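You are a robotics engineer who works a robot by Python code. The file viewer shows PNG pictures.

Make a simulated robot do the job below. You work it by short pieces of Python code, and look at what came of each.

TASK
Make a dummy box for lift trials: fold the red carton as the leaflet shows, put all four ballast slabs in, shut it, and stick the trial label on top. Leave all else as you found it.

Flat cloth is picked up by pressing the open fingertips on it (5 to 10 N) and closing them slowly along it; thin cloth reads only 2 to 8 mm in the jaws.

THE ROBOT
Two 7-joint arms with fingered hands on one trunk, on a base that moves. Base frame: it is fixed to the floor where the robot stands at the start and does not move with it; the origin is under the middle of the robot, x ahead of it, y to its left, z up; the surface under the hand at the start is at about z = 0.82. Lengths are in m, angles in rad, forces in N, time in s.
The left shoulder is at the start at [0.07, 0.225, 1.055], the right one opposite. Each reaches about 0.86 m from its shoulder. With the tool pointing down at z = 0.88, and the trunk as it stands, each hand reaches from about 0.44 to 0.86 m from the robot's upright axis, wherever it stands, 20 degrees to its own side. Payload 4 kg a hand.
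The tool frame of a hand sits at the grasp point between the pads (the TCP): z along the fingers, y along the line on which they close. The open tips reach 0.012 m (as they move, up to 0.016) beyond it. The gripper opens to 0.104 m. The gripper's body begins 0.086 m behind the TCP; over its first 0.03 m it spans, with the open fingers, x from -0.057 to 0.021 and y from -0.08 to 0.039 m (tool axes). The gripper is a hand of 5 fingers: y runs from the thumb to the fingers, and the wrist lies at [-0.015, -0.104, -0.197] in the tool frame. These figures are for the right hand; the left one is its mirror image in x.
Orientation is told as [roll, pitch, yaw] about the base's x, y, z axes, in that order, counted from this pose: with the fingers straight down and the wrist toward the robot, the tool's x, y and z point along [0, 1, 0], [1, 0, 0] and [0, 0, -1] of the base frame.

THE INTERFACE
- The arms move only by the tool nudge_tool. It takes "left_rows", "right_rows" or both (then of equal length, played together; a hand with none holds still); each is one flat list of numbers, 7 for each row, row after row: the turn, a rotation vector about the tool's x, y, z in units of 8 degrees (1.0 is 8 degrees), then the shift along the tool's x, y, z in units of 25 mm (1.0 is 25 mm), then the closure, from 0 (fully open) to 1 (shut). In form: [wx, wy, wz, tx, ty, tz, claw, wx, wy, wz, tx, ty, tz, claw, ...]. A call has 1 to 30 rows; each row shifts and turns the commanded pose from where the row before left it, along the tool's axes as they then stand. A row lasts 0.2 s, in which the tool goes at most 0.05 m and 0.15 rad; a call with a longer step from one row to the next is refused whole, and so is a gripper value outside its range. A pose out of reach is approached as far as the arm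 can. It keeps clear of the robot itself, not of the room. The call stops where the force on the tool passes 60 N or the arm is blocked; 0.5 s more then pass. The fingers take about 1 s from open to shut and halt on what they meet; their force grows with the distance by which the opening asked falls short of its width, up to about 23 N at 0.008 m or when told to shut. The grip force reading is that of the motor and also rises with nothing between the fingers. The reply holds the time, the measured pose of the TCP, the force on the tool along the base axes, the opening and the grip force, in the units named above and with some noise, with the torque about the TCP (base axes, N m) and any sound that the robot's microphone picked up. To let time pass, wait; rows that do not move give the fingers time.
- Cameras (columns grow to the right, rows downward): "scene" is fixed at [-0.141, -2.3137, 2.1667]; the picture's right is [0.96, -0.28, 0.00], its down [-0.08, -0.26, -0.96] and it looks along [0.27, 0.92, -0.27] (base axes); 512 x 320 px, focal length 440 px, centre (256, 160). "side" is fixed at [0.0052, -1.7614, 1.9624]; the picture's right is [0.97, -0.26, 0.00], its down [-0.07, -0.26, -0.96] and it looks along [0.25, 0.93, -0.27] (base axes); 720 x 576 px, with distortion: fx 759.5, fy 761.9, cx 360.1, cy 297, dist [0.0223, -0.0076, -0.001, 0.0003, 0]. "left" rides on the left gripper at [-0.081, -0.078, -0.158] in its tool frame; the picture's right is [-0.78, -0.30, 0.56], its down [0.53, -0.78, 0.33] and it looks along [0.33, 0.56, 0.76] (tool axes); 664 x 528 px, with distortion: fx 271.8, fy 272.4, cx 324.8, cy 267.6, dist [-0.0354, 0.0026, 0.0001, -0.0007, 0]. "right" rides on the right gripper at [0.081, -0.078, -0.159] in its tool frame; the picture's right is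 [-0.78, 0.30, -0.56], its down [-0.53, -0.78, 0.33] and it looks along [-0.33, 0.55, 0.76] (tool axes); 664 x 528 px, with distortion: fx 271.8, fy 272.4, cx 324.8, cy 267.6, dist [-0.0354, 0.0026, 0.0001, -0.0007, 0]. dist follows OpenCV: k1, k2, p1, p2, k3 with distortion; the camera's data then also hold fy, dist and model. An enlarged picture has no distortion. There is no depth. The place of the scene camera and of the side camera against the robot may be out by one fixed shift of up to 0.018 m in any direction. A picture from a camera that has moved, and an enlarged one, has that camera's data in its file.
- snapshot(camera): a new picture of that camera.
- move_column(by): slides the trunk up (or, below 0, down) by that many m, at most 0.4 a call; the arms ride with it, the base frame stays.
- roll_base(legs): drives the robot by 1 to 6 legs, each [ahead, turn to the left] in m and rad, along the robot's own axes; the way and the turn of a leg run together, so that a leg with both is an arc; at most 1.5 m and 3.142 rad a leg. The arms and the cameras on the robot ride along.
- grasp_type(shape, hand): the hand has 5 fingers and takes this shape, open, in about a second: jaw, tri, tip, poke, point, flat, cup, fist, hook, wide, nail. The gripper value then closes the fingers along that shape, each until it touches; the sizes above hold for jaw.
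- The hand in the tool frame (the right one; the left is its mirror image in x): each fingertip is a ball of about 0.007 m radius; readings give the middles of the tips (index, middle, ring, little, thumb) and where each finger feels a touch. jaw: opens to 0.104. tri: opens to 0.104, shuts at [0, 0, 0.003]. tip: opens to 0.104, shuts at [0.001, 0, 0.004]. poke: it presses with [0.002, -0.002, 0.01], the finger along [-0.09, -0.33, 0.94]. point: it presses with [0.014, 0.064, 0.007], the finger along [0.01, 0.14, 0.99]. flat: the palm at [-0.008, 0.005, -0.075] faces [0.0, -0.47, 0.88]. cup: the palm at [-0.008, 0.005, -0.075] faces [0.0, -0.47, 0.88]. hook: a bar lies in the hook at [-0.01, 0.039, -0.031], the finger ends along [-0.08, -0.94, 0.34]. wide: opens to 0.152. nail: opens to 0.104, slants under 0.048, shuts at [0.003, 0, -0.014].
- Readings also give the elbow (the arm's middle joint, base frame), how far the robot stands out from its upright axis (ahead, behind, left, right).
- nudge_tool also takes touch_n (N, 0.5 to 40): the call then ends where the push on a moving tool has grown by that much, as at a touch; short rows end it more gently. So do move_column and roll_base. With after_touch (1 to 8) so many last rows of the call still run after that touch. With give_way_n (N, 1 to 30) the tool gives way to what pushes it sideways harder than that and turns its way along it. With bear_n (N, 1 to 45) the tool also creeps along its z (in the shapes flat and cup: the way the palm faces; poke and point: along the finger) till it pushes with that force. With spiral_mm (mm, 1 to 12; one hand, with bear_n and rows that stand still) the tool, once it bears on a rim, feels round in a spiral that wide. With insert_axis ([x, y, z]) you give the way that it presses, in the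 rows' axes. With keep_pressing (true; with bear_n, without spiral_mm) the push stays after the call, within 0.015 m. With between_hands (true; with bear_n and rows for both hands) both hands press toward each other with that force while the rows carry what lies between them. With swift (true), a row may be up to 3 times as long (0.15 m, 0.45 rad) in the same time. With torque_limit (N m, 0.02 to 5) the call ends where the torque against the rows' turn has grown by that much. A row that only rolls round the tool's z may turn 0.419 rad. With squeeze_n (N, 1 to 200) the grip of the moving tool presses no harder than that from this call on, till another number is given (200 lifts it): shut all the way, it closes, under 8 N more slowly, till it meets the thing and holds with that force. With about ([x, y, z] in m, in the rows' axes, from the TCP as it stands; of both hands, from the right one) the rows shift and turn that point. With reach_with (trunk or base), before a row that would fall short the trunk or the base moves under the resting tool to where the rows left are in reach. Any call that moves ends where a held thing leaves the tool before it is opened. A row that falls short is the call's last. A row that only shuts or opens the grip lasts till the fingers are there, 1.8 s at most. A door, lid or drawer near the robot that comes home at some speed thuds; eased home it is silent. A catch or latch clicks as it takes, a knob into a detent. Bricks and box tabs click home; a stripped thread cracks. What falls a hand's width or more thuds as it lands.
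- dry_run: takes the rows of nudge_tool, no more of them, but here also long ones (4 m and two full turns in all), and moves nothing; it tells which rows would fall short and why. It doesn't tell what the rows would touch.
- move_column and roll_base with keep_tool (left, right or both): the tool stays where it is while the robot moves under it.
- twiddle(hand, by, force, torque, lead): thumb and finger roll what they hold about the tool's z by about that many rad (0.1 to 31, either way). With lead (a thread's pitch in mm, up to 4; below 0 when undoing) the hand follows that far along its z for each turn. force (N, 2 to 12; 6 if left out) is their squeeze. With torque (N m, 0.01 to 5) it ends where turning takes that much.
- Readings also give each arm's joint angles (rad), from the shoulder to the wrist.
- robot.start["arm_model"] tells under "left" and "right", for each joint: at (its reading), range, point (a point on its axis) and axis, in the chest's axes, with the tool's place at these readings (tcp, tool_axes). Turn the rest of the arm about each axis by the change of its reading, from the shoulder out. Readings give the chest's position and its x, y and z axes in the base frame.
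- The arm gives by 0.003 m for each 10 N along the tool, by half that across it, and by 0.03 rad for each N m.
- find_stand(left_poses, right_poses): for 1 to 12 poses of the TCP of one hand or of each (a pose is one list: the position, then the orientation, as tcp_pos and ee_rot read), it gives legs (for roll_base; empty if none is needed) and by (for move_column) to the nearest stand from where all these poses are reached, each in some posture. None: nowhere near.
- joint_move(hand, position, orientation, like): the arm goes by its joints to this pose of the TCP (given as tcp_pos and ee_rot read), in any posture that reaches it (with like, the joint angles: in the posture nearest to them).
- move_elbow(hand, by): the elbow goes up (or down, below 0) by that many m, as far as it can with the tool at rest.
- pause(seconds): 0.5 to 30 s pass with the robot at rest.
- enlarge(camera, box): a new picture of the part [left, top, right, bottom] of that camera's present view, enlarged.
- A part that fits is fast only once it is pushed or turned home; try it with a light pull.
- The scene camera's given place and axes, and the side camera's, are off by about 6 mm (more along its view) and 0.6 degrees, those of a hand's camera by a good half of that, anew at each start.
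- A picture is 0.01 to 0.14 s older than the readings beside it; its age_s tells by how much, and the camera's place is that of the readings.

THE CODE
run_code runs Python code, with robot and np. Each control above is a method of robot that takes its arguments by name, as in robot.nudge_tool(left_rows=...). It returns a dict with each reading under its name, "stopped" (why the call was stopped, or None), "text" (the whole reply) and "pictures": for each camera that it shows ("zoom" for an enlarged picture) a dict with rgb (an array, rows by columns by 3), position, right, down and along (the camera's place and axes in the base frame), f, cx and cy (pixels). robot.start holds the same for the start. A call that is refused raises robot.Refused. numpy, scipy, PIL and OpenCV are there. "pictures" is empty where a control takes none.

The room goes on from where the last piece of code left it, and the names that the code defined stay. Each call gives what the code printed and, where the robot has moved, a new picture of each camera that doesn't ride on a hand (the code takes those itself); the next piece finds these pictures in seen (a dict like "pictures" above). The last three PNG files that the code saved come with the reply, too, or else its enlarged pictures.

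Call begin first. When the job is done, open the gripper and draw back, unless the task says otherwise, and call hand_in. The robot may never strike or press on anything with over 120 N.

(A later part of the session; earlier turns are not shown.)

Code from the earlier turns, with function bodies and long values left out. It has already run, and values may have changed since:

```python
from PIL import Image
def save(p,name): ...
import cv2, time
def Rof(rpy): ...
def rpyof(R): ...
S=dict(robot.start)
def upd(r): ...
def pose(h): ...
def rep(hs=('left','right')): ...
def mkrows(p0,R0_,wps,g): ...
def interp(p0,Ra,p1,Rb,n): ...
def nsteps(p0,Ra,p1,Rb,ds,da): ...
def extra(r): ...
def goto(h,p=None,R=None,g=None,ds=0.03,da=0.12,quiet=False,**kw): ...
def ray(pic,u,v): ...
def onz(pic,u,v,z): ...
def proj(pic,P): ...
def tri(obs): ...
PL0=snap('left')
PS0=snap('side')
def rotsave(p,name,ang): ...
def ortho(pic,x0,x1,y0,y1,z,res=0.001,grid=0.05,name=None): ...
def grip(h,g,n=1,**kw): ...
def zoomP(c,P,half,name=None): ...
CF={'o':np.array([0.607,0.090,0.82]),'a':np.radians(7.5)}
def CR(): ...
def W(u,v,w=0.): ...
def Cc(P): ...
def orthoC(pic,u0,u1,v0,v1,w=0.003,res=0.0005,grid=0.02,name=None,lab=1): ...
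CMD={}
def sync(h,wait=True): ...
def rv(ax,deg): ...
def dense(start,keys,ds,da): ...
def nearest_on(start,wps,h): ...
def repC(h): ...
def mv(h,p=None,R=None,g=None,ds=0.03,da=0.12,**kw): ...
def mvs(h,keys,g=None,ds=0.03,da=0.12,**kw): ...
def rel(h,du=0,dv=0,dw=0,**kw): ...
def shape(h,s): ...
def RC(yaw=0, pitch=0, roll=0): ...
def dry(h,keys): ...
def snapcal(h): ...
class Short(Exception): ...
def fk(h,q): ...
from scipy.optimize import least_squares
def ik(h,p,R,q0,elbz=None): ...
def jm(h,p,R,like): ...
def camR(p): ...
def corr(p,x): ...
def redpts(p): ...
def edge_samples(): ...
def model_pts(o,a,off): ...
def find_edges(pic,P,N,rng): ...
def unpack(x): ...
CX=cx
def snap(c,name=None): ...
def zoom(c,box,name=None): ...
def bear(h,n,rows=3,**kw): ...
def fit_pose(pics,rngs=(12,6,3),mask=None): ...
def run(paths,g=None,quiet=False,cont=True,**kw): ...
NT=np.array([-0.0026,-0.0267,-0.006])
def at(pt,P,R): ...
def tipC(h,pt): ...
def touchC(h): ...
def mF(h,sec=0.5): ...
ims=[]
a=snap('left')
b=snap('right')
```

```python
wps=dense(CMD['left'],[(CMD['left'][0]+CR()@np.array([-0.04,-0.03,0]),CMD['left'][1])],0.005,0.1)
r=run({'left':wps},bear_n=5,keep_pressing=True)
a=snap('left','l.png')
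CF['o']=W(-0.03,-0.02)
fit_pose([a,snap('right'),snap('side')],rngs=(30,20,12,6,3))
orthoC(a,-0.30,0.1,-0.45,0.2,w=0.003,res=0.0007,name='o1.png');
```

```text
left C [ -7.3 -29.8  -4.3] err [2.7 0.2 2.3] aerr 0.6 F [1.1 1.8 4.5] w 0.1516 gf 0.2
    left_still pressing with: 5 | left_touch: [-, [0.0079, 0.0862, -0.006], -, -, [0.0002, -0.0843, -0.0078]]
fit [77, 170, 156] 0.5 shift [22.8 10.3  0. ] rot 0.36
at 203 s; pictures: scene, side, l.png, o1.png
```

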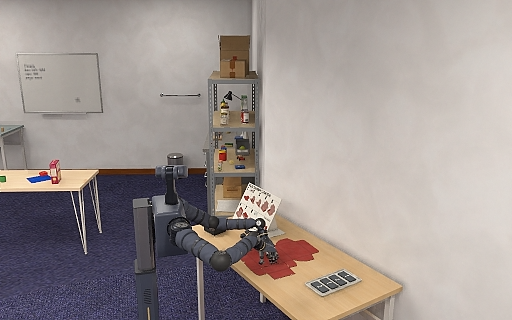

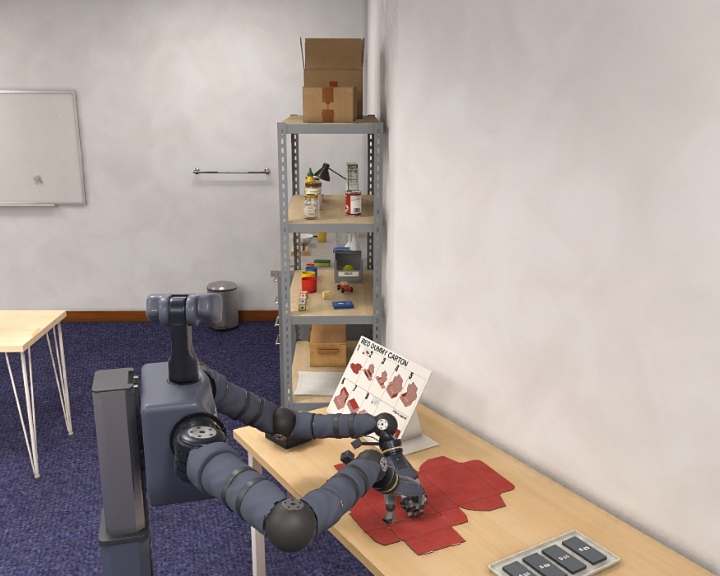

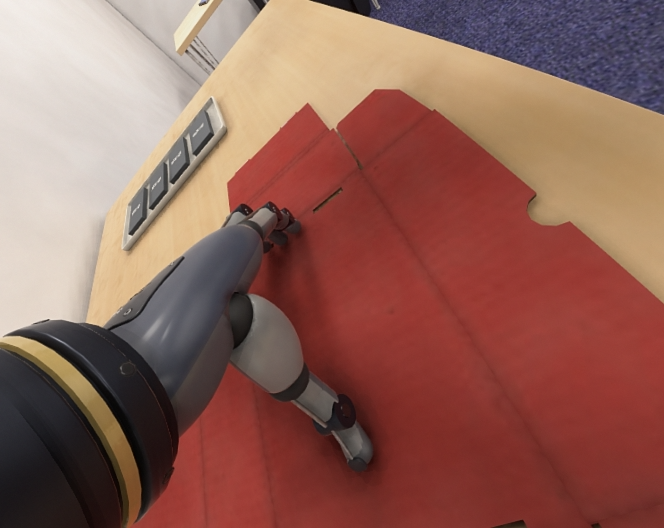

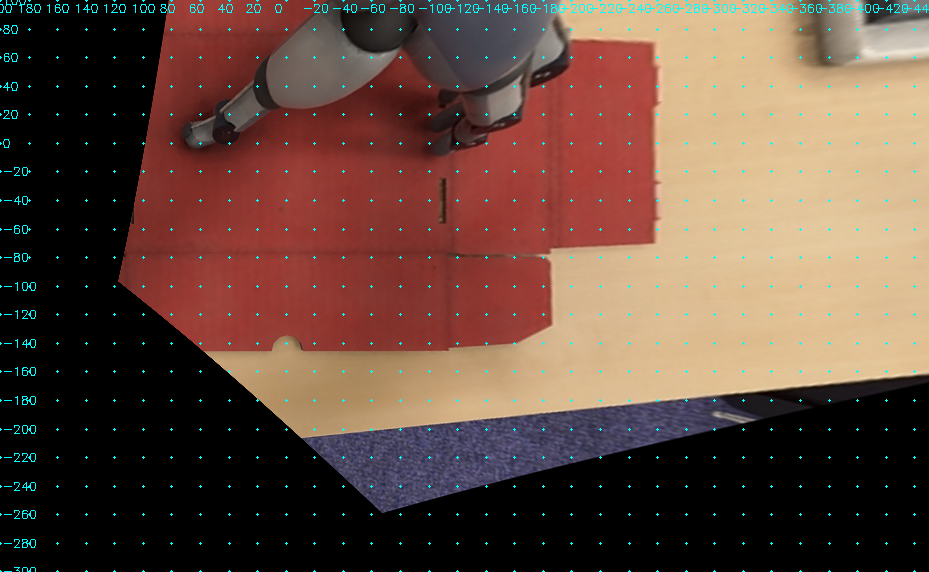

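```python
rel('left',dw=0.03,quiet=True); sync('left')
r=upd(robot.move_elbow(hand='left',by=0.08)); print(S['left_elbow'],extra(r))
mv('right',W(-0.12,-0.36,0.16),RC(20,6),quiet=True)
TW=np.array([0,-0.084,-0.015])
R=RC(-90,5)
mv('left',at(TW,W(0.02,-0.03,0.03),R),R,quiet=True)
mv('left',at(TW,W(0.02,-0.03,-0.0),R),R,ds=0.003,touch_n=3)
wps=[CMD['left']]*2+dense(CMD['left'],[(CMD['left'][0]+CR()@np.array([-0.04,-0.025,0]),CMD['left'][1])],0.005,0.1)
r=run({'left':wps},bear_n=4,keep_pressing=True)
a=snap('left','l.png')
CF['o']=W(-0.03,-0.02)
fit_pose([a,snap('right'),snap('side')],rngs=(30,20,12,6,3))
```

```text
[0.357, 0.3451, 1.0717] 
left C [  18.9 -116.5    1.5] err [-1.1 -1.5  0.1] aerr 0.2 F [-0.1 -0.8  3.1] w 0.1514 gf 0.0
    left_touch: [-, -, -, -, [0.0003, -0.084, -0.0086]] | stopped in row 10 (left hand): the force on the tool changed by as much as was asked; ~
left C [ -21.8 -141.2    0.1] err [-1.8 -1.2 -1.3] aerr 0.4 F [0.6 0.1 4. ] w 0.1517 gf 0.0
    left_still pressing with: 4 | left_touch: [-, -, -, -, [-0.0012, -0.0841, -0.0101]]
fit [48, 139, 168] 0.31 shift [18.9 13.2  0. ] rot -0.4
at 214 s; pictures: scene, side, l.png
```

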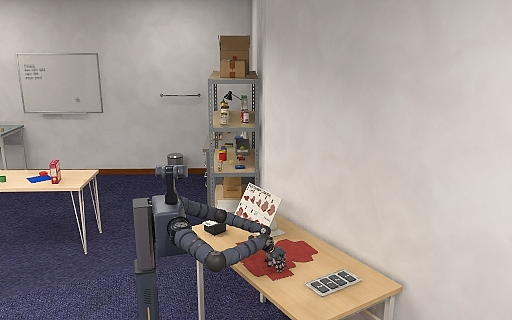

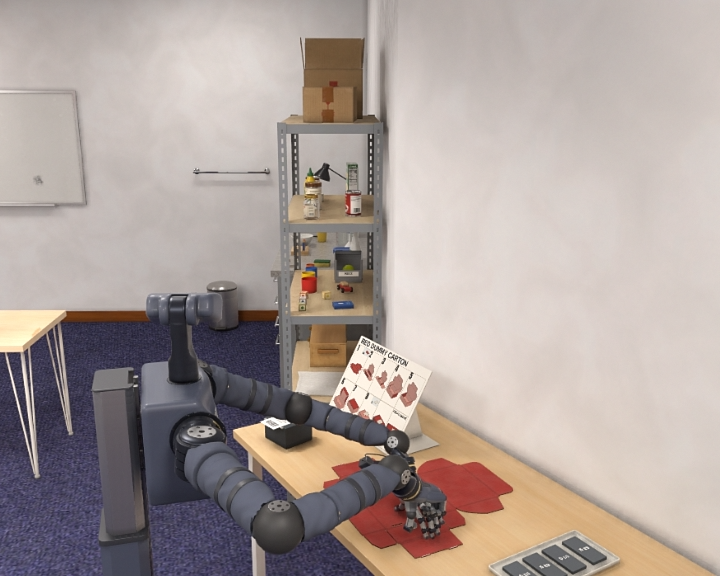

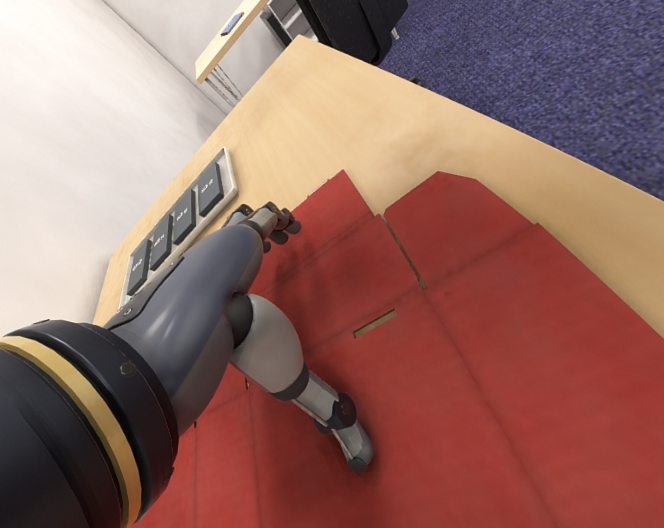

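```python
rel('left',dw=0.06,quiet=True); sync('left')
shape('left','poke'); 
mv('left',W(0.0,0.12,0.10),RC(-30),quiet=True)
shape('right','poke')
print(S['left_fingertips'],S['right_fingertips'])
dry('left',[(W(0.16,0.145,0.05),RC(-10,10)),(W(0.16,0.145,0.01),RC(-10,10))])
dry('right',[(W(0.16,-0.145,0.05),RC(10,10)),(W(0.16,-0.145,0.01),RC(10,10))])
a=snap('left','l.png')
# leaflet corners
for uv in [(432,141),(385,459)]: pass
print(Cc(onz(corr(PL0,CX['left']),432,141,0.822)), Cc(onz(corr(PL0,CX['left']),290,300,0.822)))
print(tri([(corr(PL0,CX['left']),318,1),(corr(PS0,CX['side']),432,371)]), tri([(corr(PL0,CX['left']),140,211),(corr(PS0,CX['side']),362,335)]))
```

```text
[[-0.0031, 0.0, 0.0027], [0.0092, -0.0037, -0.0465], [0.0261, -0.0074, -0.0558], [0.0366, -0.0091, -0.0626], [-0.0055, -0.0028, -0.0416]] [[0.002, 0.0051, 0.0036], [-0.0089, -0.0033, -0.0424], [-0.0244, -0.0065, -0.0505], [-0.039, -0.0088, -0.0548], [0.0117, 0.0004, -0.0378]]
every row is in reach
left fingertips at the last pose, as now bent (base frame): [[0.733, 0.235, 0.829], [0.72, 0.247, 0.877], [0.715, 0.263, 0.885], [0.712, 0.275, 0.891], [0.722, 0.232, 0.872]]
every row is in reach
right fingertips at the last pose, as now bent (base frame): [[0.785, -0.043, 0.826], [0.773, -0.059, 0.872], [0.775, -0.076, 0.879], [0.778, -0.09, 0.882], [0.771, -0.039, 0.867]]
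[0.1193 0.2271 0.002 ] [0.0796 0.6186 0.002 ]
(array([0.8172, 0.351 , 1.0713]), [0.014754397733553519, 0.01475439773355354]) (array([0.7003, 0.7525, 1.0837]), [0.0027437479718238453, 0.0027437479718240656])
at 221 s; pictures: scene, side, l.png
```

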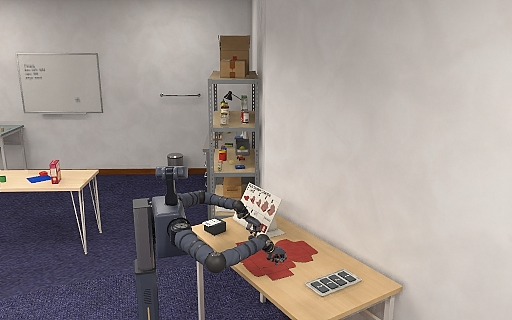

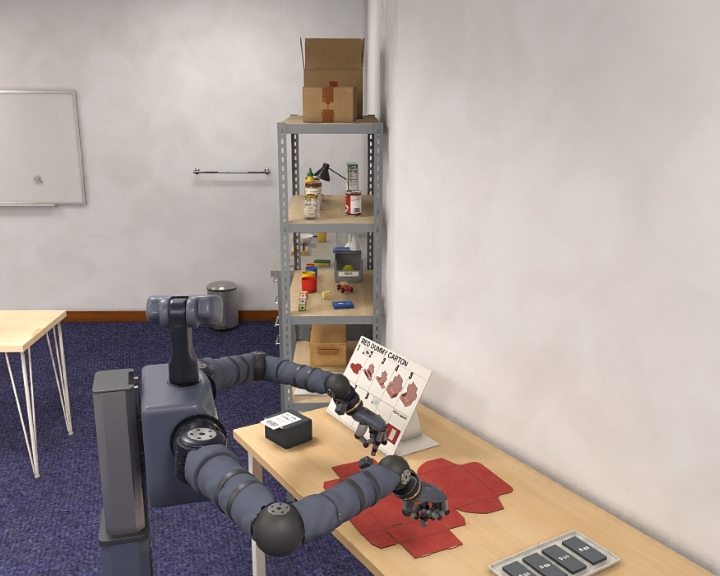

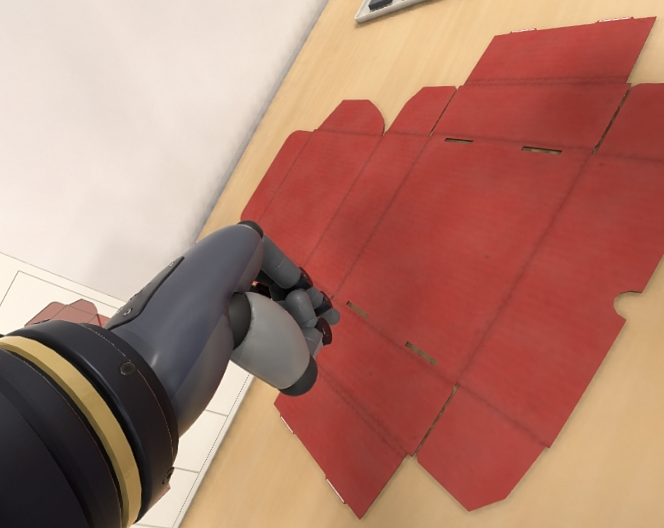

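```python
upd(robot.pause(seconds=0.5)); fit_pose([snap('left'),snap('right'),snap('side')],rngs=(6,3))
RL=RC(0,10);RR=RC(0,10)
def mv2(pl,Rl,pr,Rr,ds=0.03,da=0.12,g=None,**kw):
    Rl=CMD['left'][1] if Rl is None else Rl; Rr=CMD['right'][1] if Rr is None else Rr
    n=max(nsteps(*CMD['left'],pl,Rl,ds,da),nsteps(*CMD['right'],pr,Rr,ds,da))
    return run({'left':interp(*CMD['left'],np.array(pl),Rl,n),'right':interp(*CMD['right'],np.array(pr),Rr,n)},g=g,**kw)
mv2(W(0.06,0.142,0.08),RL,W(0.06,-0.145,0.08),RR,quiet=True)
mv2(W(0.158,0.142,0.03),RL,W(0.158,-0.145,0.03),RR)
mv('left',W(0.158,0.142,0.0),RL,ds=0.003,touch_n=2)
mv('right',W(0.158,-0.145,0.0),RR,ds=0.003,touch_n=2)
a=zoomP('right',W(0.15,-0.145,0.003),60,'z1.png');a=zoomP('left',W(0.15,0.145,0.003),60,'z2.png')
```

```text
fit [176, 166, 174] 0.54 shift [-0.5  0.   0. ] rot 0.25
left C [160.1 144.8  30.3] err [2.1 2.8 0.3] aerr 0.4 F [ 0.1 -0.9  0.5] w 0.0 gf 0.0
right C [ 158.5 -144.5   26.2] err [ 0.5  0.5 -3.8] aerr 0.4 F [ 0.7 -0.1 -0.4] w 0.0002 gf 0.2
left C [160.5 143.6  10.4] err [2.5 1.6 0. ] aerr 0.4 F [0.4 0.9 0.7] w 0.0 gf 0.1
    stopped in row 10 (left hand): the force on the tool changed by as much as was asked; ~
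right C [ 159.7 -143.4   10.8] err [ 1.7  1.6 -0.1] aerr 0.4 F [ 0.2 -1.   0.9] w 0.0002 gf 0.0
    right_touch: [[0.0048, 0.0036, 0.0121], -, -, -, -] | stopped in row 8 (right hand): the force on the tool changed by as much as was asked; ~
at 230 s; pictures: scene, side, z1.png, z2.png
```

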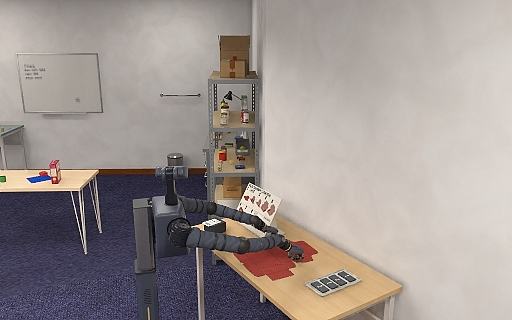

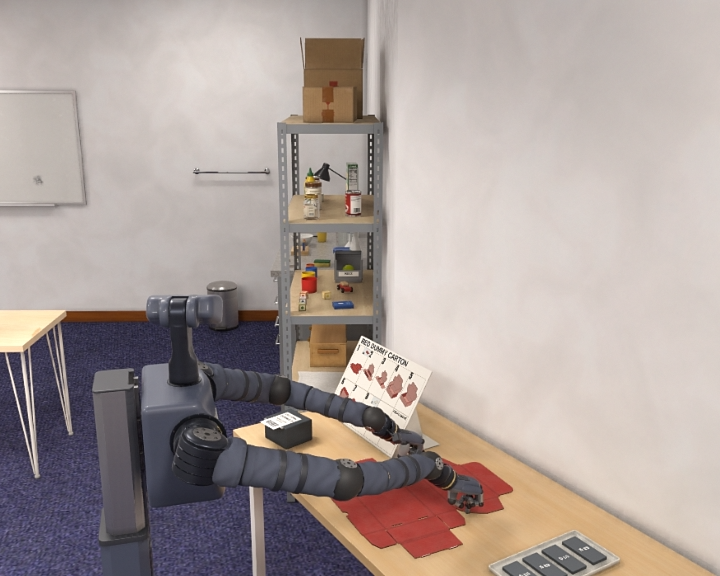

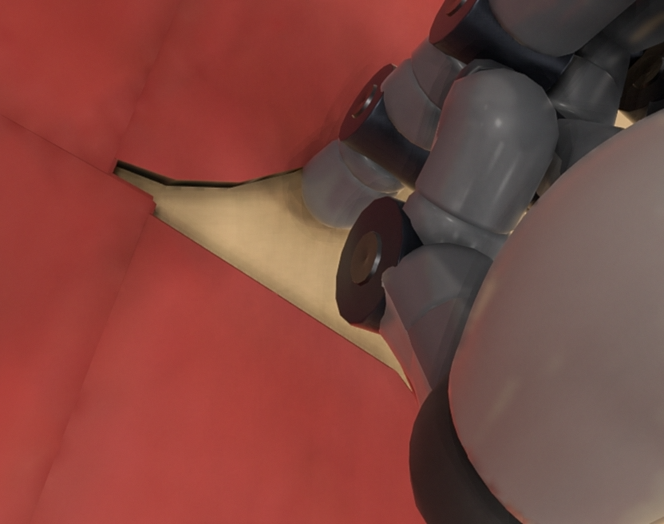

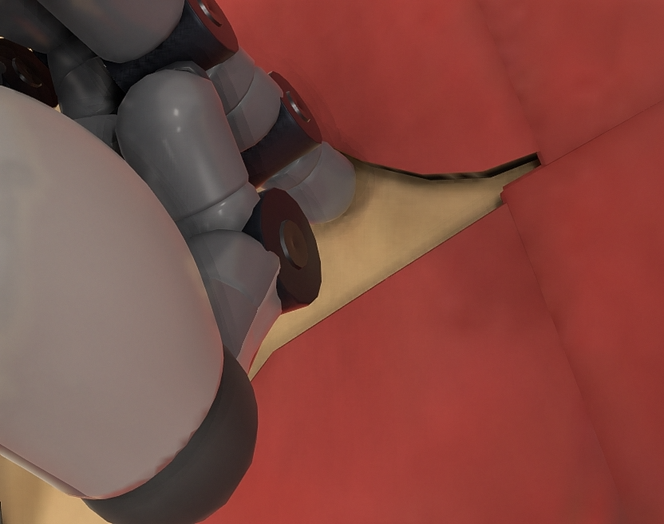

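```python
d=CR()@np.array([-0.085,-0.01,-0.0005])
mv2(CMD['left'][0]+d,None,CMD['right'][0]+d,None,ds=0.005)
d=np.array([0,0,0.08])
mv2(CMD['left'][0]+d,None,CMD['right'][0]+d,None,quiet=True)
CF['o']=W(-0.07,-0.005); upd(robot.pause(seconds=0.5))
a=snap('left');b=snap('right')
fit_pose([a,b,snap('side')],rngs=(20,12,6,3)); print(CF)
```

```text
left C [ 75.7 132.8  10.4] err [2.7 0.8 0.5] aerr 0.5 F [-0.1  0.2  2.5] w 0.0 gf 0.1
right C [  72.5 -154.8   10.7] err [-0.5  0.2  0.3] aerr 0.4 F [0.5 0.1 2.8] w 0.0002 gf 0.0
    left_touch: [[-0.0044, 0.0035, 0.0106], -, -, -, -] | right_touch: [[0.0052, 0.0038, 0.0107], -, -, -, -]
fit [111, 105, 103] 0.74 shift [ 1.  -1.6  0. ] rot -0.17
{'o': array([0.5322, 0.0465, 0.82  ]), 'a': np.float64(0.18432253156774295)}
at 236 s; pictures: scene, side
```

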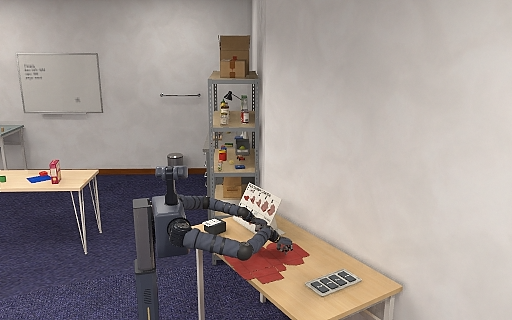

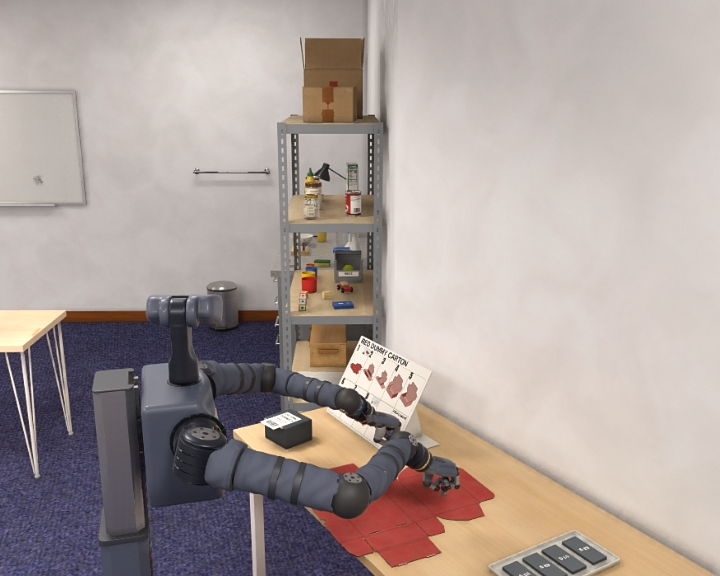

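```python
def Th(p,ax,deg):
    R=rv(ax,deg); T=np.eye(4);T[:3,:3]=R; p=np.array(p,float); T[:3,3]=p-R@p; return T
A={k:0. for k in ['F','B','FR','FL','BR','BL','R','R1','R2','L','L1','L2','lid','tuck','DR','DL']}
hz=1.5
def panels(A):
    P={}
    def add(n,T,pts): 
        q=np.array([[u,v,hz,1] for u,v in pts]); P[n]=((q@T.T)[:,:3]/1000,T)
    I=np.eye(4); add('base',I,[(-76.5,-116),(76.5,-116),(76.5,116),(-76.5,116)])
    TF=Th([-76.5,0,hz],[0,1,0],A['F']); add('F',TF,[(-76.5,-113),(-76.5,113),(-145.5,113),(-145.5,11),(-135,0),(-145.5,-11),(-145.5,-113)])
    TB=Th([76.5,0,hz],[0,-1,0],A['B']); add('B',TB,[(76.5,-113),(76.5,113),(145.5,113),(145.5,-113)])
    TL=TB@Th([145.5,0,hz],[0,-1,0],A['lid']); add('lid',TL,[(145.5,-104.5),(145.5,104.5),(296,104.5),(296,-104.5)])
    add('tuck',TL@Th([296,0,hz],[0,-1,0],A['tuck']),[(296,-100),(296,100),(340,100),(352,94),(357.5,82),(357.5,-82),(352,-94),(340,-100)])
    for s,n in ((-1,'R'),(1,'L')):
        ax=[s,0,0]
        ear=[(79.5,112.7),(79.5,181),(83.5,185),(127.5,185),(140,161),(143.5,112.7)]
        add('F'+n,TF@Th([0,s*112.7,hz],ax,A['F'+n]),[(-u,s*v) for u,v in ear])
        add('B'+n,TB@Th([0,s*112.7,hz],ax,A['B'+n]),[(u,s*v) for u,v in ear])
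        T0=Th([0,s*116,hz],ax,A[n]); add(n,T0,[(-78,s*116),(78,s*116),(78,s*185.5),(-78,s*185.5)])
        T1=T0@Th([0,s*185.5,hz],ax,A[n+'1']); add(n+'1',T1,[(-74,s*185.5),(74,s*185.5),(74,s*192),(-74,s*192)])
        T2=T1@Th([0,s*192,hz],ax,A[n+'2']); add(n+'2',T2,[(u,s*v) for u,v in [(-73.7,192),(73.7,192),(70.7,259),(55,259),(53,262),(28,262),(26,259),(-26,259),(-28,262),(-53,262),(-55,259),(-70.7,259)]])
        add('D'+n,TL@Th([0,s*104,hz],ax,A['D'+n]),[(u,s*v) for u,v in [(148,104),(152,117),(165,133),(185,148),(212,164),(268,164),(288,104)]])
    return P
def overlay(pic,A_=None,only=None,name=None,scale=1):
    im=cv2.resize(np.ascontiguousarray(pic['rgb']),None,fx=scale,fy=scale,interpolation=cv2.INTER_CUBIC) if scale!=1 else pic['rgb'].copy()
    for n,(pts,T) in panels(A_ or A).items():
        if only and n not in only: continue
        q=np.vstack([np.linspace(pts[i],pts[(i+1)%len(pts)],8) for i in range(len(pts))])
        uv=(proj(pic,q@CR().T+CF['o'])+0.5)*scale-0.5
        for i in range(len(uv)-1):
            if np.abs(uv[i:i+2]).max()<3000: cv2.line(im,tuple((uv[i]*16).astype(int)),tuple((uv[i+1]*16).astype(int)),(0,255,255),1,cv2.LINE_AA,4)
    if name: Image.fromarray(im).save(name)
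    return im
mv('right',W(-0.10,-0.20,0.10),RC(10,10),quiet=True)
shape('right','nail'); grip('right',0.55)
mv('left',W(0.015,0.055,0.08),RC(-90),quiet=True)
shape('left','tip'); grip('left',0.25)
mv('left',W(0.015,0.055,0.03),RC(-90),quiet=True)
mv('left',W(0.015,0.055,0.0),RC(-90),ds=0.003,touch_n=3)
bear('left',10,keep_pressing=True)
TB_=np.array([0.001,-0.031,-0.0143]); IB_=np.array([0.0015,0.0316,-0.0142])
R=RC(0,26)
dry('right',[(at(TB_,W(-0.165,-0.07,0.04),R),R),(at(TB_,W(-0.165,-0.07,-0.012),R),R)])
overlay(snap('left'),name='l.png',scale=1.5);
```

```text
left C [16.  53.5 14.1] err [ 1.  -1.5 -0.1] aerr 0.4 F [-0.3  0.1 -0.3] w 0.0771 gf 0.1
    left_touch: [-, -, -, -, [-0.0029, -0.052, 0.0115]] | stopped in row 8 (left hand): the force on the tool changed by as much as was asked; ~
left C [16.4 53.5 14.1] err [ 1.4 -1.5  3. ] aerr 0.8 F [ 0.   1.2 10.5] w 0.079 gf 0.1
    left_mean force: [-0.32, 0.73, 7.94] | left_still pressing with: 10 | left_touch: [[-0.0029, 0.0494, 0.0118], -, -, -, [-0.0047, -0.0531, 0.0098]] | right_mean force: [-0.22, -0.15, 0.24] | left joints allow a turn about the tool's z of: [2.443, -3.316]
every row is in reach
right fingertips at the last pose, as now bent (base frame): [[0.436, -0.041, 0.836], [0.393, -0.06, 0.85], [0.389, -0.076, 0.856], [0.388, -0.089, 0.862], [0.38, -0.051, 0.808]]
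at 252 s; pictures: scene, side, l.png
```

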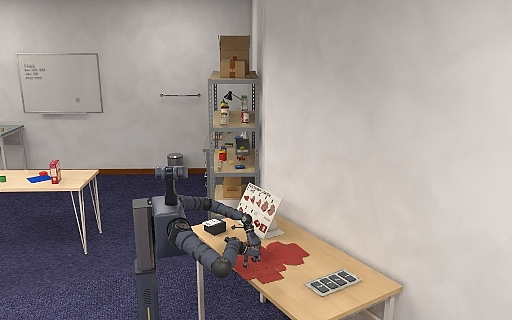

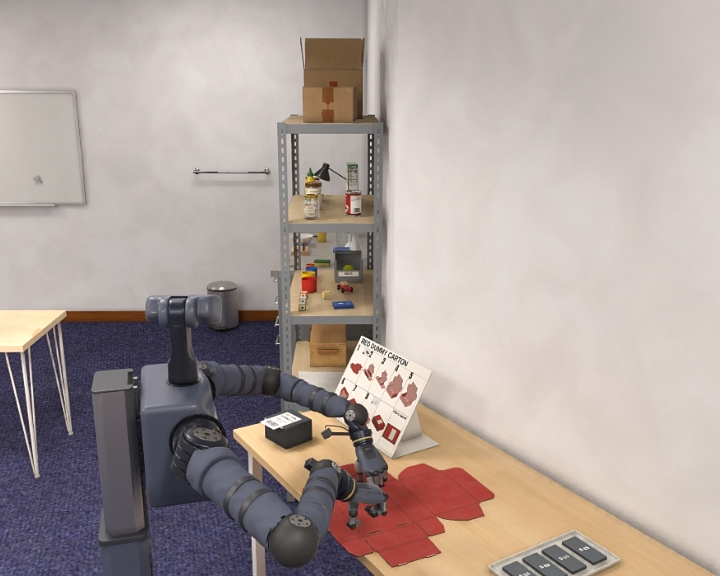

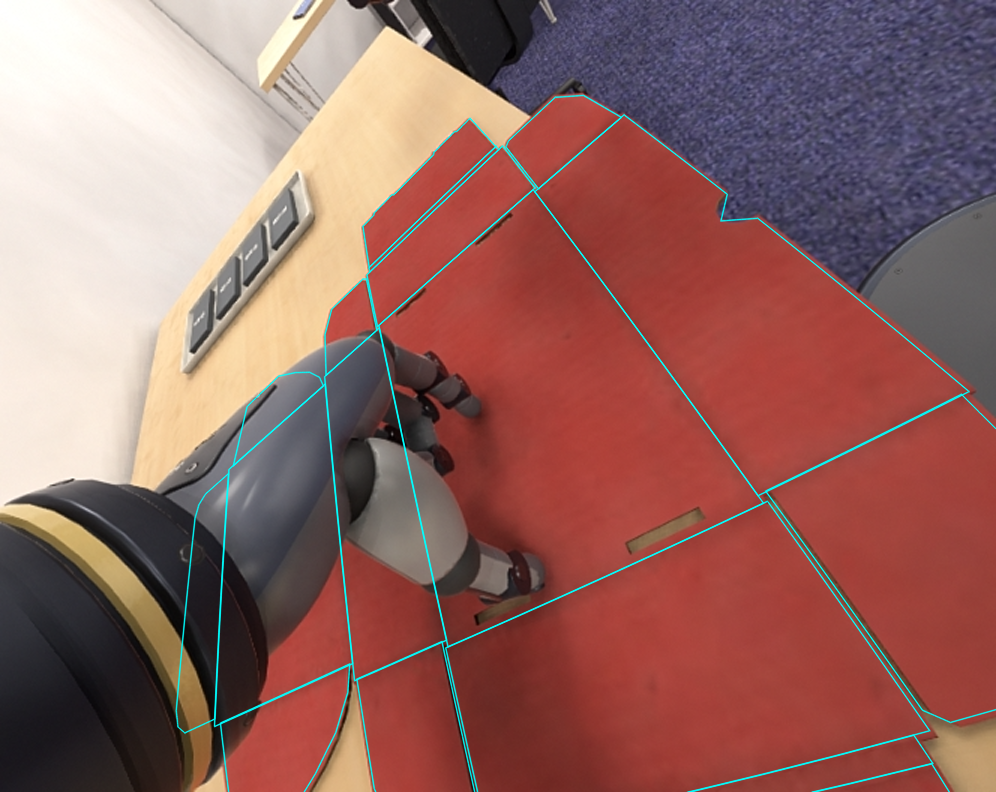

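```python
R=RC(0,26)
mv('right',at(TB_,W(-0.165,-0.07,0.05),R),R,quiet=True)
mv('right',at(TB_,W(-0.165,-0.07,-0.012),R),R,ds=0.01)
mv('right',at(TB_,W(-0.137,-0.07,-0.012),R),R,ds=0.005)
def arcF(th,r=0.060,v=-0.07,o=0.0085):
    t=np.radians(th); return W(-0.0765-r*np.cos(t)-o*np.sin(t),v,0.0015+r*np.sin(t)-o*np.cos(t))
def poseF(th,**kw):
    R=RC(0,np.interp(th,[0,60,180],[26,10,10])); return at(TB_,arcF(th,**kw),R),R
th0=0; ims=[]
for th in [0,10,25,45,70,90]:
    mvs('right',[poseF(t) for t in np.linspace(th0,th,6)[1:]],ds=0.004,quiet=True); th0=th
    print(th,tipC('right',TB_),mF('right',1.0),touchC('right'))
    A['F']=th
    if th in(25,90): ims.append(overlay(snap('left'),only=['F','FL','FR','base']))
Image.fromarray(np.hstack(ims)).save('z1.png')
```

```text
right C [-133.7  -70.3  -10.8] err [-2.8  0.7  0.5] aerr 0.3 F [ 0.5 -0.4 -0.4] w 0.0472 gf 0.1
    left_still pressing with: 10 | left_touch: [[-0.003, 0.0482, 0.0116], -, -, -, [-0.0033, -0.0479, 0.0111]]
right C [-103.2  -70.3  -10.3] err [-0.4  0.7  1. ] aerr 0.3 F [0.  0.  0.4] w 0.0472 gf 0.1
    left_still pressing with: 10 | left_touch: [[-0.0025, 0.0496, 0.0123], -, -, -, [-0.0032, -0.0484, 0.0115]]
0 [-138.1  -69.2   -6.4] [ 0.2  -0.09 -0.66] -
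10 [-137.6  -68.8    3.5] [-0.83 -0.16 -2.67] right_touch: [-, -, -, -, [0.0008, -0.0277, -0.0204]]
25 [-135.6  -68.5   18.2] [-0.86 -0.25 -3.67] right_touch: [-, -, -, -, [0.0011, -0.0273, -0.0188]]
45 [-129.1  -70.3   37.2] [-2.96 -0.83 -3.34] right_touch: [-, -, -, -, [0.0014, -0.0275, -0.0191]]
70 [-108.2  -70.    52.8] [-4.29 -2.59 -2.99] right_touch: [-, -, -, -, [0.0008, -0.0269, -0.0183]]
90 [-88.1 -71.1  60.6] [-3.66 -2.9  -2.66] right_touch: [-, -, -, -, [0.0007, -0.026, -0.0158]]
at 275 s; pictures: scene, side, z1.png
```

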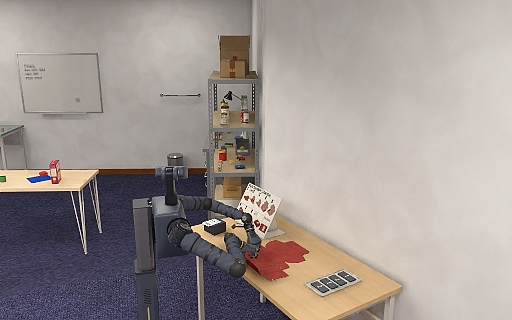

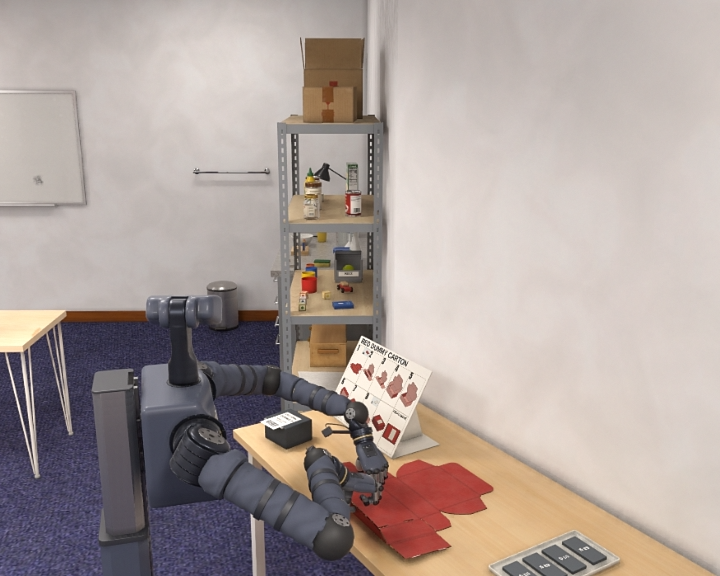

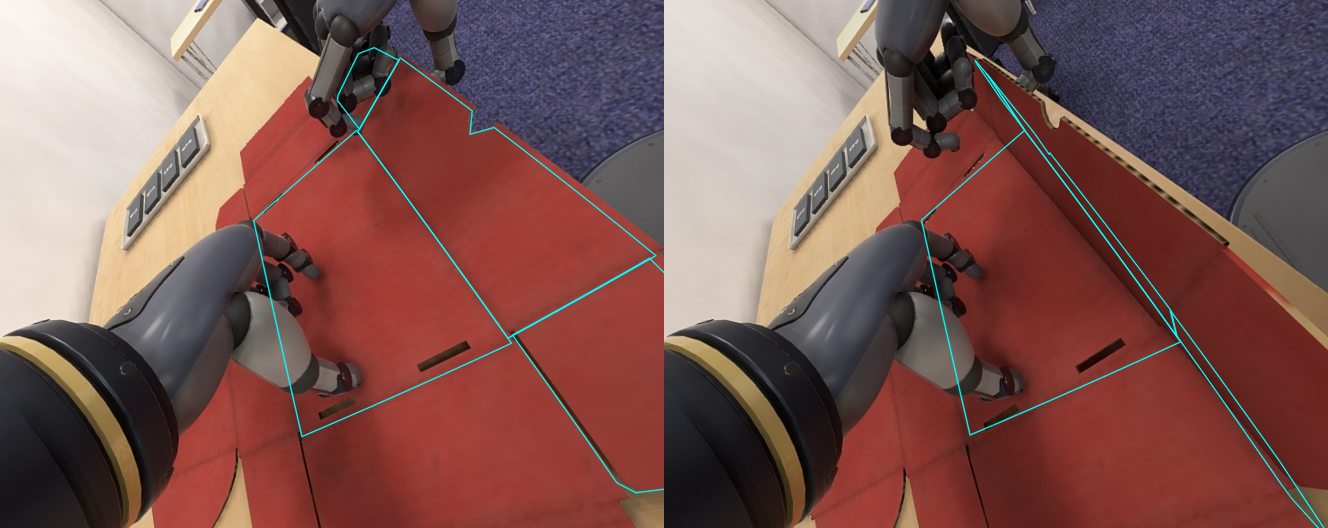

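```python
a=zoomP('side',W(0,-0.1,0.03),70,'z2.png')
p,R=CMD['right']
mv('right',p+CR()@np.array([-0.03,0,0]),R,ds=0.004); print(mF('right'))
mv('right',p+CR()@np.array([-0.08,0,0.0]),R,ds=0.006); print(mF('right'))
mv('right',W(-0.13,-0.15,0.14),RC(20,0))
upd(robot.pause(seconds=1))
a=snap('left','l.png');b=snap('right','r.png')
```

```text
right C [-85.2 -69.6  53.4] err [-3.2  1.4  0.6] aerr 0.5 F [-0.1 -0.3  0.4] w 0.0461 gf 0.0
    left_still pressing with: 10 | left_touch: [[-0.0034, 0.0504, 0.0115], -, -, -, [-0.003, -0.0529, 0.011]]
[-0.06 -0.29 -0.14]
right C [-134.   -68.5   53.9] err [-2.1  2.5  1.1] aerr 0.5 F [ 0.5 -0.9  0.4] w 0.0461 gf 0.1
    left_still pressing with: 10 | left_touch: [[-0.0029, 0.0518, 0.0104], -, -, -, [-0.0032, -0.0531, 0.0113]]
[0.09 0.4  0.26]
right C [-132.5 -148.3  140.4] err [-2.5  1.7  0.4] aerr 0.2 F [ 0.4  0.  -0.2] w 0.0461 gf 0.1
    left_still pressing with: 10 | left_touch: [[-0.0034, 0.0507, 0.0111], -, -, -, [-0.0037, -0.053, 0.0113]]
at 283 s; pictures: scene, side, z2.png, l.png, r.png
```

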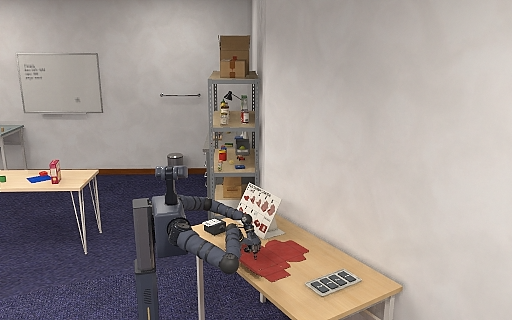

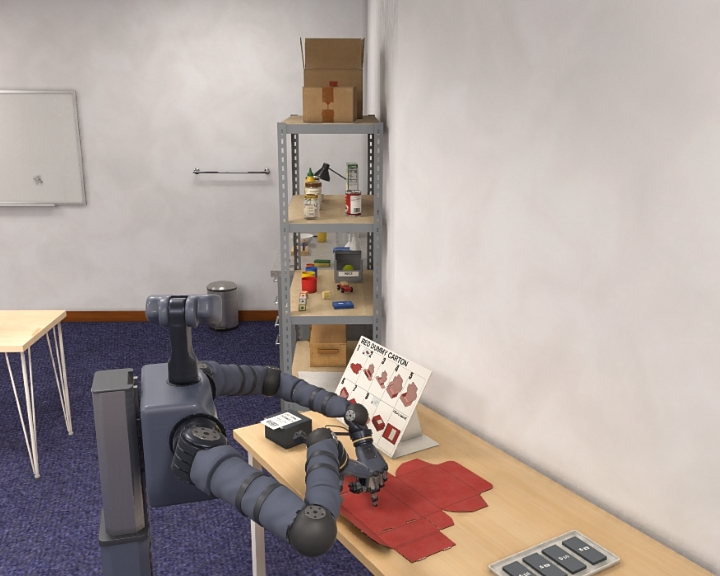

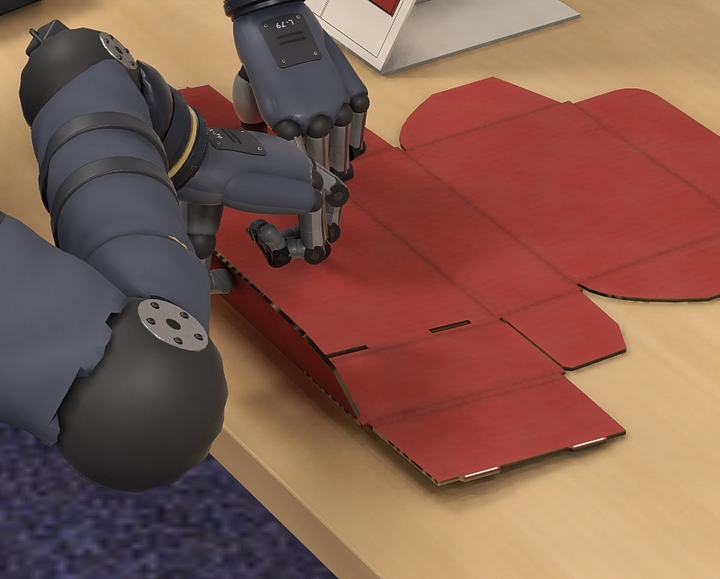

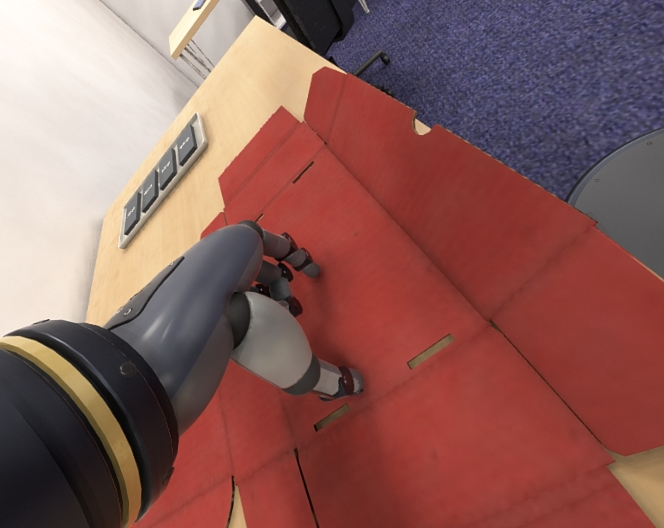

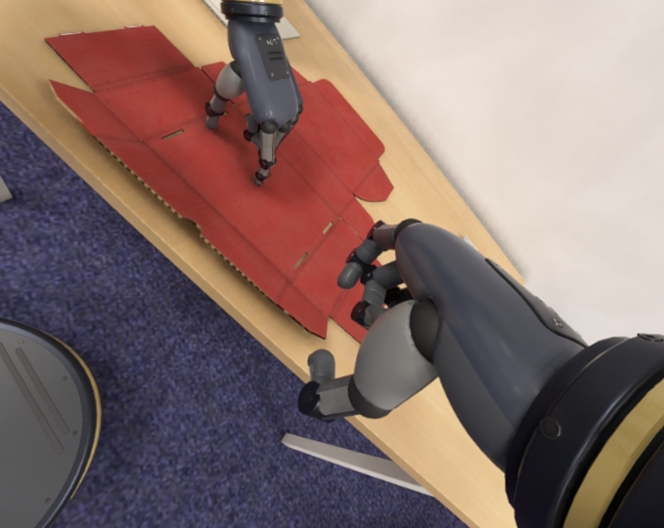

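```python
def MP(n,u,v,h=hz,A_=None):
    T=panels(A_ or A)[n][1]; return (T@np.array([u,v,h,1.]))[:3]/1000
def fitpts(obs,free,posefree=False):
    # obs: (pic,panel,u,v,px,py[,h])
    x0=np.array([A[k] for k in free]+([0,0,0] if posefree else []),float); o0=CF['o'].copy();a0=CF['a']
    def setx(x):
        for k,v in zip(free,x): A[k]=v
        if posefree: CF['o']=o0+np.array([x[-3],x[-2],0])/1000; CF['a']=a0+np.radians(x[-1])
    def f(x):
        setx(x); P=panels(A); e=[]
        for ob in obs:
            h=ob[6] if len(ob)>6 else hz
            q=(P[ob[1]][1]@np.array([ob[2],ob[3],h,1.]))[:3]/1000
            e+=list(proj(ob[0],W(*q))-np.array(ob[4:6]))
        return np.r_[e,(x-x0)*0.002]
    s=least_squares(f,x0); setx(s.x); print({k:round(A[k],1) for k in free},s.x[len(free):].round(1),'res',s.fun[:2*len(obs)].round(1))
CF['o']=W(0.010,-0.008); CF['a']+=np.radians(6)
s=snap('side')
fit_pose([a,b,s],rngs=(25,15,8,4),mask=lambda e:e[:,2]>-78)
A['F']=40
fitpts([(a,'F',-145.5,113,598,222),(a,'F',-145.5,-113,348,74)],['F'])
Image.fromarray(np.hstack([overlay(a),overlay(b)])).save('z1.png'); print(CF,np.degrees(CF['a']))
```

```text
fit [43, 118, 103] 0.86 shift [8.7 7.2 0. ] rot 1.62
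{'F': np.float64(35.2)} [] res [ 1.7 -3.1 -0.6 -3.8]
{'o': array([0.5499, 0.0498, 0.82  ]), 'a': np.float64(0.3173935884598731)} 18.18531306326288
at 283 s; pictures: z1.png
```

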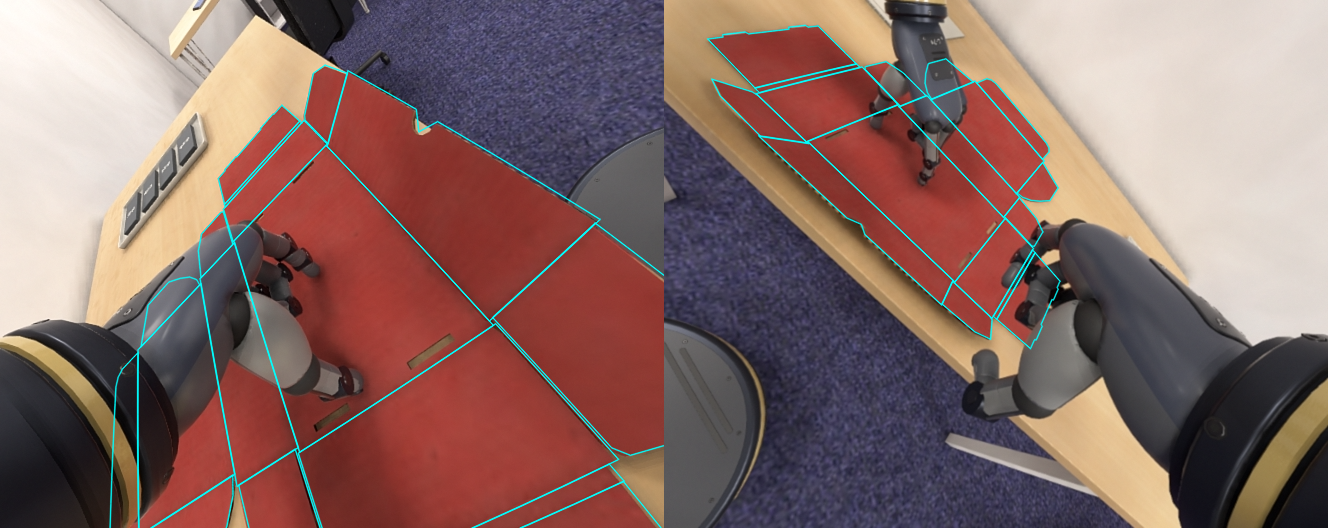

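```python
def hold(h,P,R,n,g=None,up=0.03):
    mv(h,P+[0,0,up],R,g=g,quiet=True)
    mv(h,P+[0,0,-0.012],R,ds=0.003,touch_n=3,quiet=True)
    bear(h,n,rows=5,keep_pressing=True)
def release(h,dw=0.03):
    rel(h,dw=dw,quiet=True); sync(h)
release('left')
hold('left',W(0.0,0.045,0.012),RC(-90),20)
print(S['left_fingertips'])
mv('right',*poseF(15,r=0.075,o=0.012)[:1],poseF(15)[1]) if False else None
R=poseF(25)[1]
mvs('right',[(at(TB_,W(-0.17,-0.075,0.08),R),R),(at(TB_,W(-0.17,-0.075,0.018),R),R),poseF(25,v=-0.075)],ds=0.015)
th0=25
for th in [40,55,70,90,110]:
    mvs('right',[poseF(t,v=-0.075) for t in np.linspace(th0,th,5)[1:]],ds=0.004,quiet=True); th0=th
    print(th,tipC('right',TB_),mF('right',1.0),touchC('right'),np.round(S['left_mean force'],1))
A['F']=110
a=snap('left');b=snap('right');Image.fromarray(np.hstack([overlay(a),overlay(b)])).save('z1.png')
```

```text
left C [ 1.1 42.1 13.7] err [ 1.1 -2.9  6. ] aerr 0.6 F [-0.6  3.  21.8] w 0.0766 gf 0.0
    left_mean force: [-1.24, 1.4, 15.86] | left_still pressing with: 20 | left_touch: [[-0.003, 0.0499, 0.0114], -, -, -, [-0.0036, -0.0531, 0.0101]] | right_mean force: [0.03, -0.14, -0.21] | left joints allow a turn about the tool's z of: [2.443, -3.142]
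[[0.0002, 0.046, 0.0033], [0.0098, -0.0027, -0.0468], [0.0247, -0.0072, -0.0554], [0.0363, -0.0092, -0.0625], [-0.0004, -0.0475, 0.0027]]
right C [-102.4  -74.3   18.4] err [-1.9  1.7  2.5] aerr 0.4 F [-0.5 -0.2  0.3] w 0.0461 gf 0.1
    left_still pressing with: 20 | left_touch: [[-0.0037, 0.0511, 0.0114], -, -, -, [-0.0045, -0.0528, 0.0099]]
40 [-130.8  -72.9   33.4] [-0.72  0.22 -0.43] right_touch: [-, -, -, -, [0.0014, -0.0254, -0.0184]] [-1.6  2.4 20.4]
55 [-119.4  -72.8   45.7] [-2.03 -0.02 -2.07] right_touch: [-, -, -, -, [0.0007, -0.0247, -0.0172]] [-0.8  3.  20.2]
70 [-107.   -72.9   53.9] [-2.29 -0.55 -2.44] right_touch: [-, -, -, -, [0.0015, -0.0261, -0.0167]] [-0.1  2.1 20. ]
90 [-86.8 -73.4  60.6] [-2.7  -0.42 -2.11] right_touch: [-, -, -, -, [0.0011, -0.0253, -0.0148]] [ 0.2  1.6 19.4]
110 [-65.7 -73.5  62.5] [-3.94  0.57 -0.36] right_touch: [-, -, -, -, [-0.0028, -0.0254, -0.006]] [ 1.1  1.1 19.4]
at 306 s; pictures: scene, side, z1.png
```

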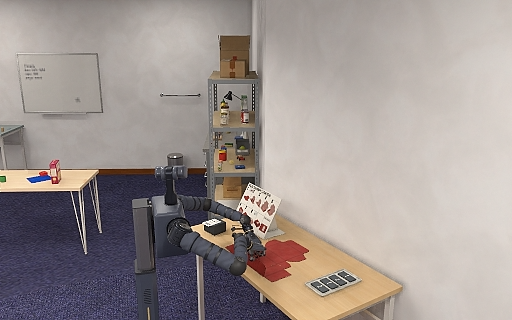

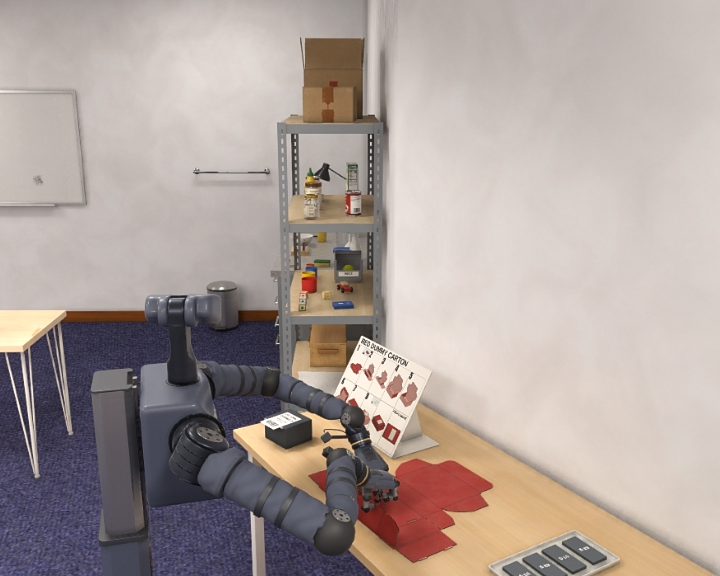

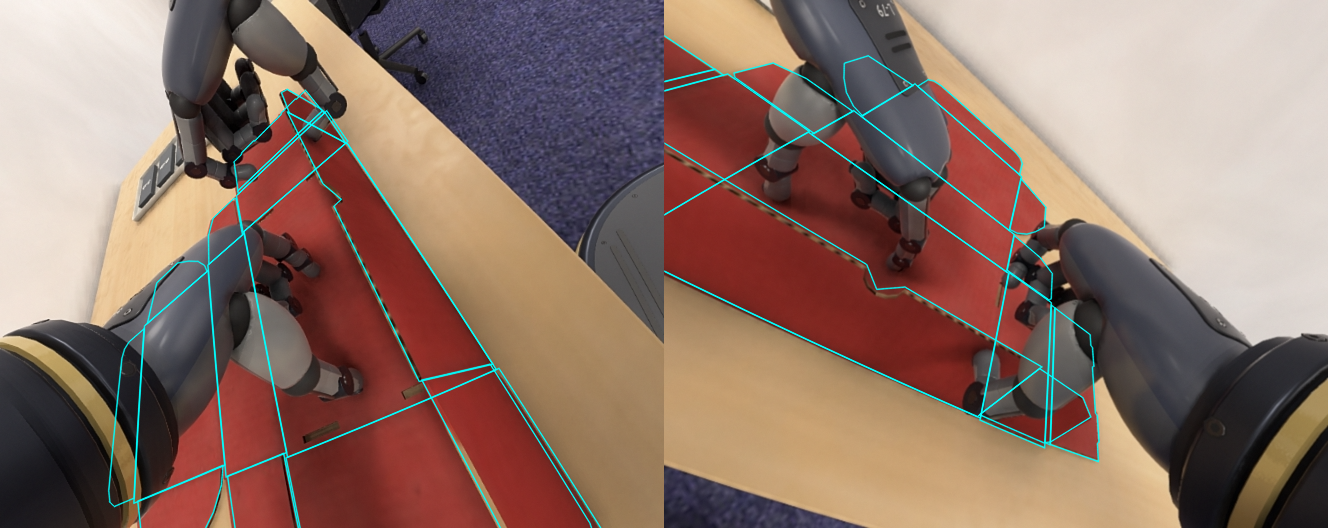

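```python
mvs('right',[poseF(t,v=-0.075) for t in np.linspace(110,55,8)[1:]],ds=0.004,quiet=True)
b=snap('right'); upd(robot.pause(seconds=15)); b2=snap('right')
A['F']=85
Image.fromarray(np.hstack([overlay(b,only=['F','base','FR']),b2['rgb']])).save('z1.png')
```

```text
at 326 s; pictures: scene, side, z1.png
```

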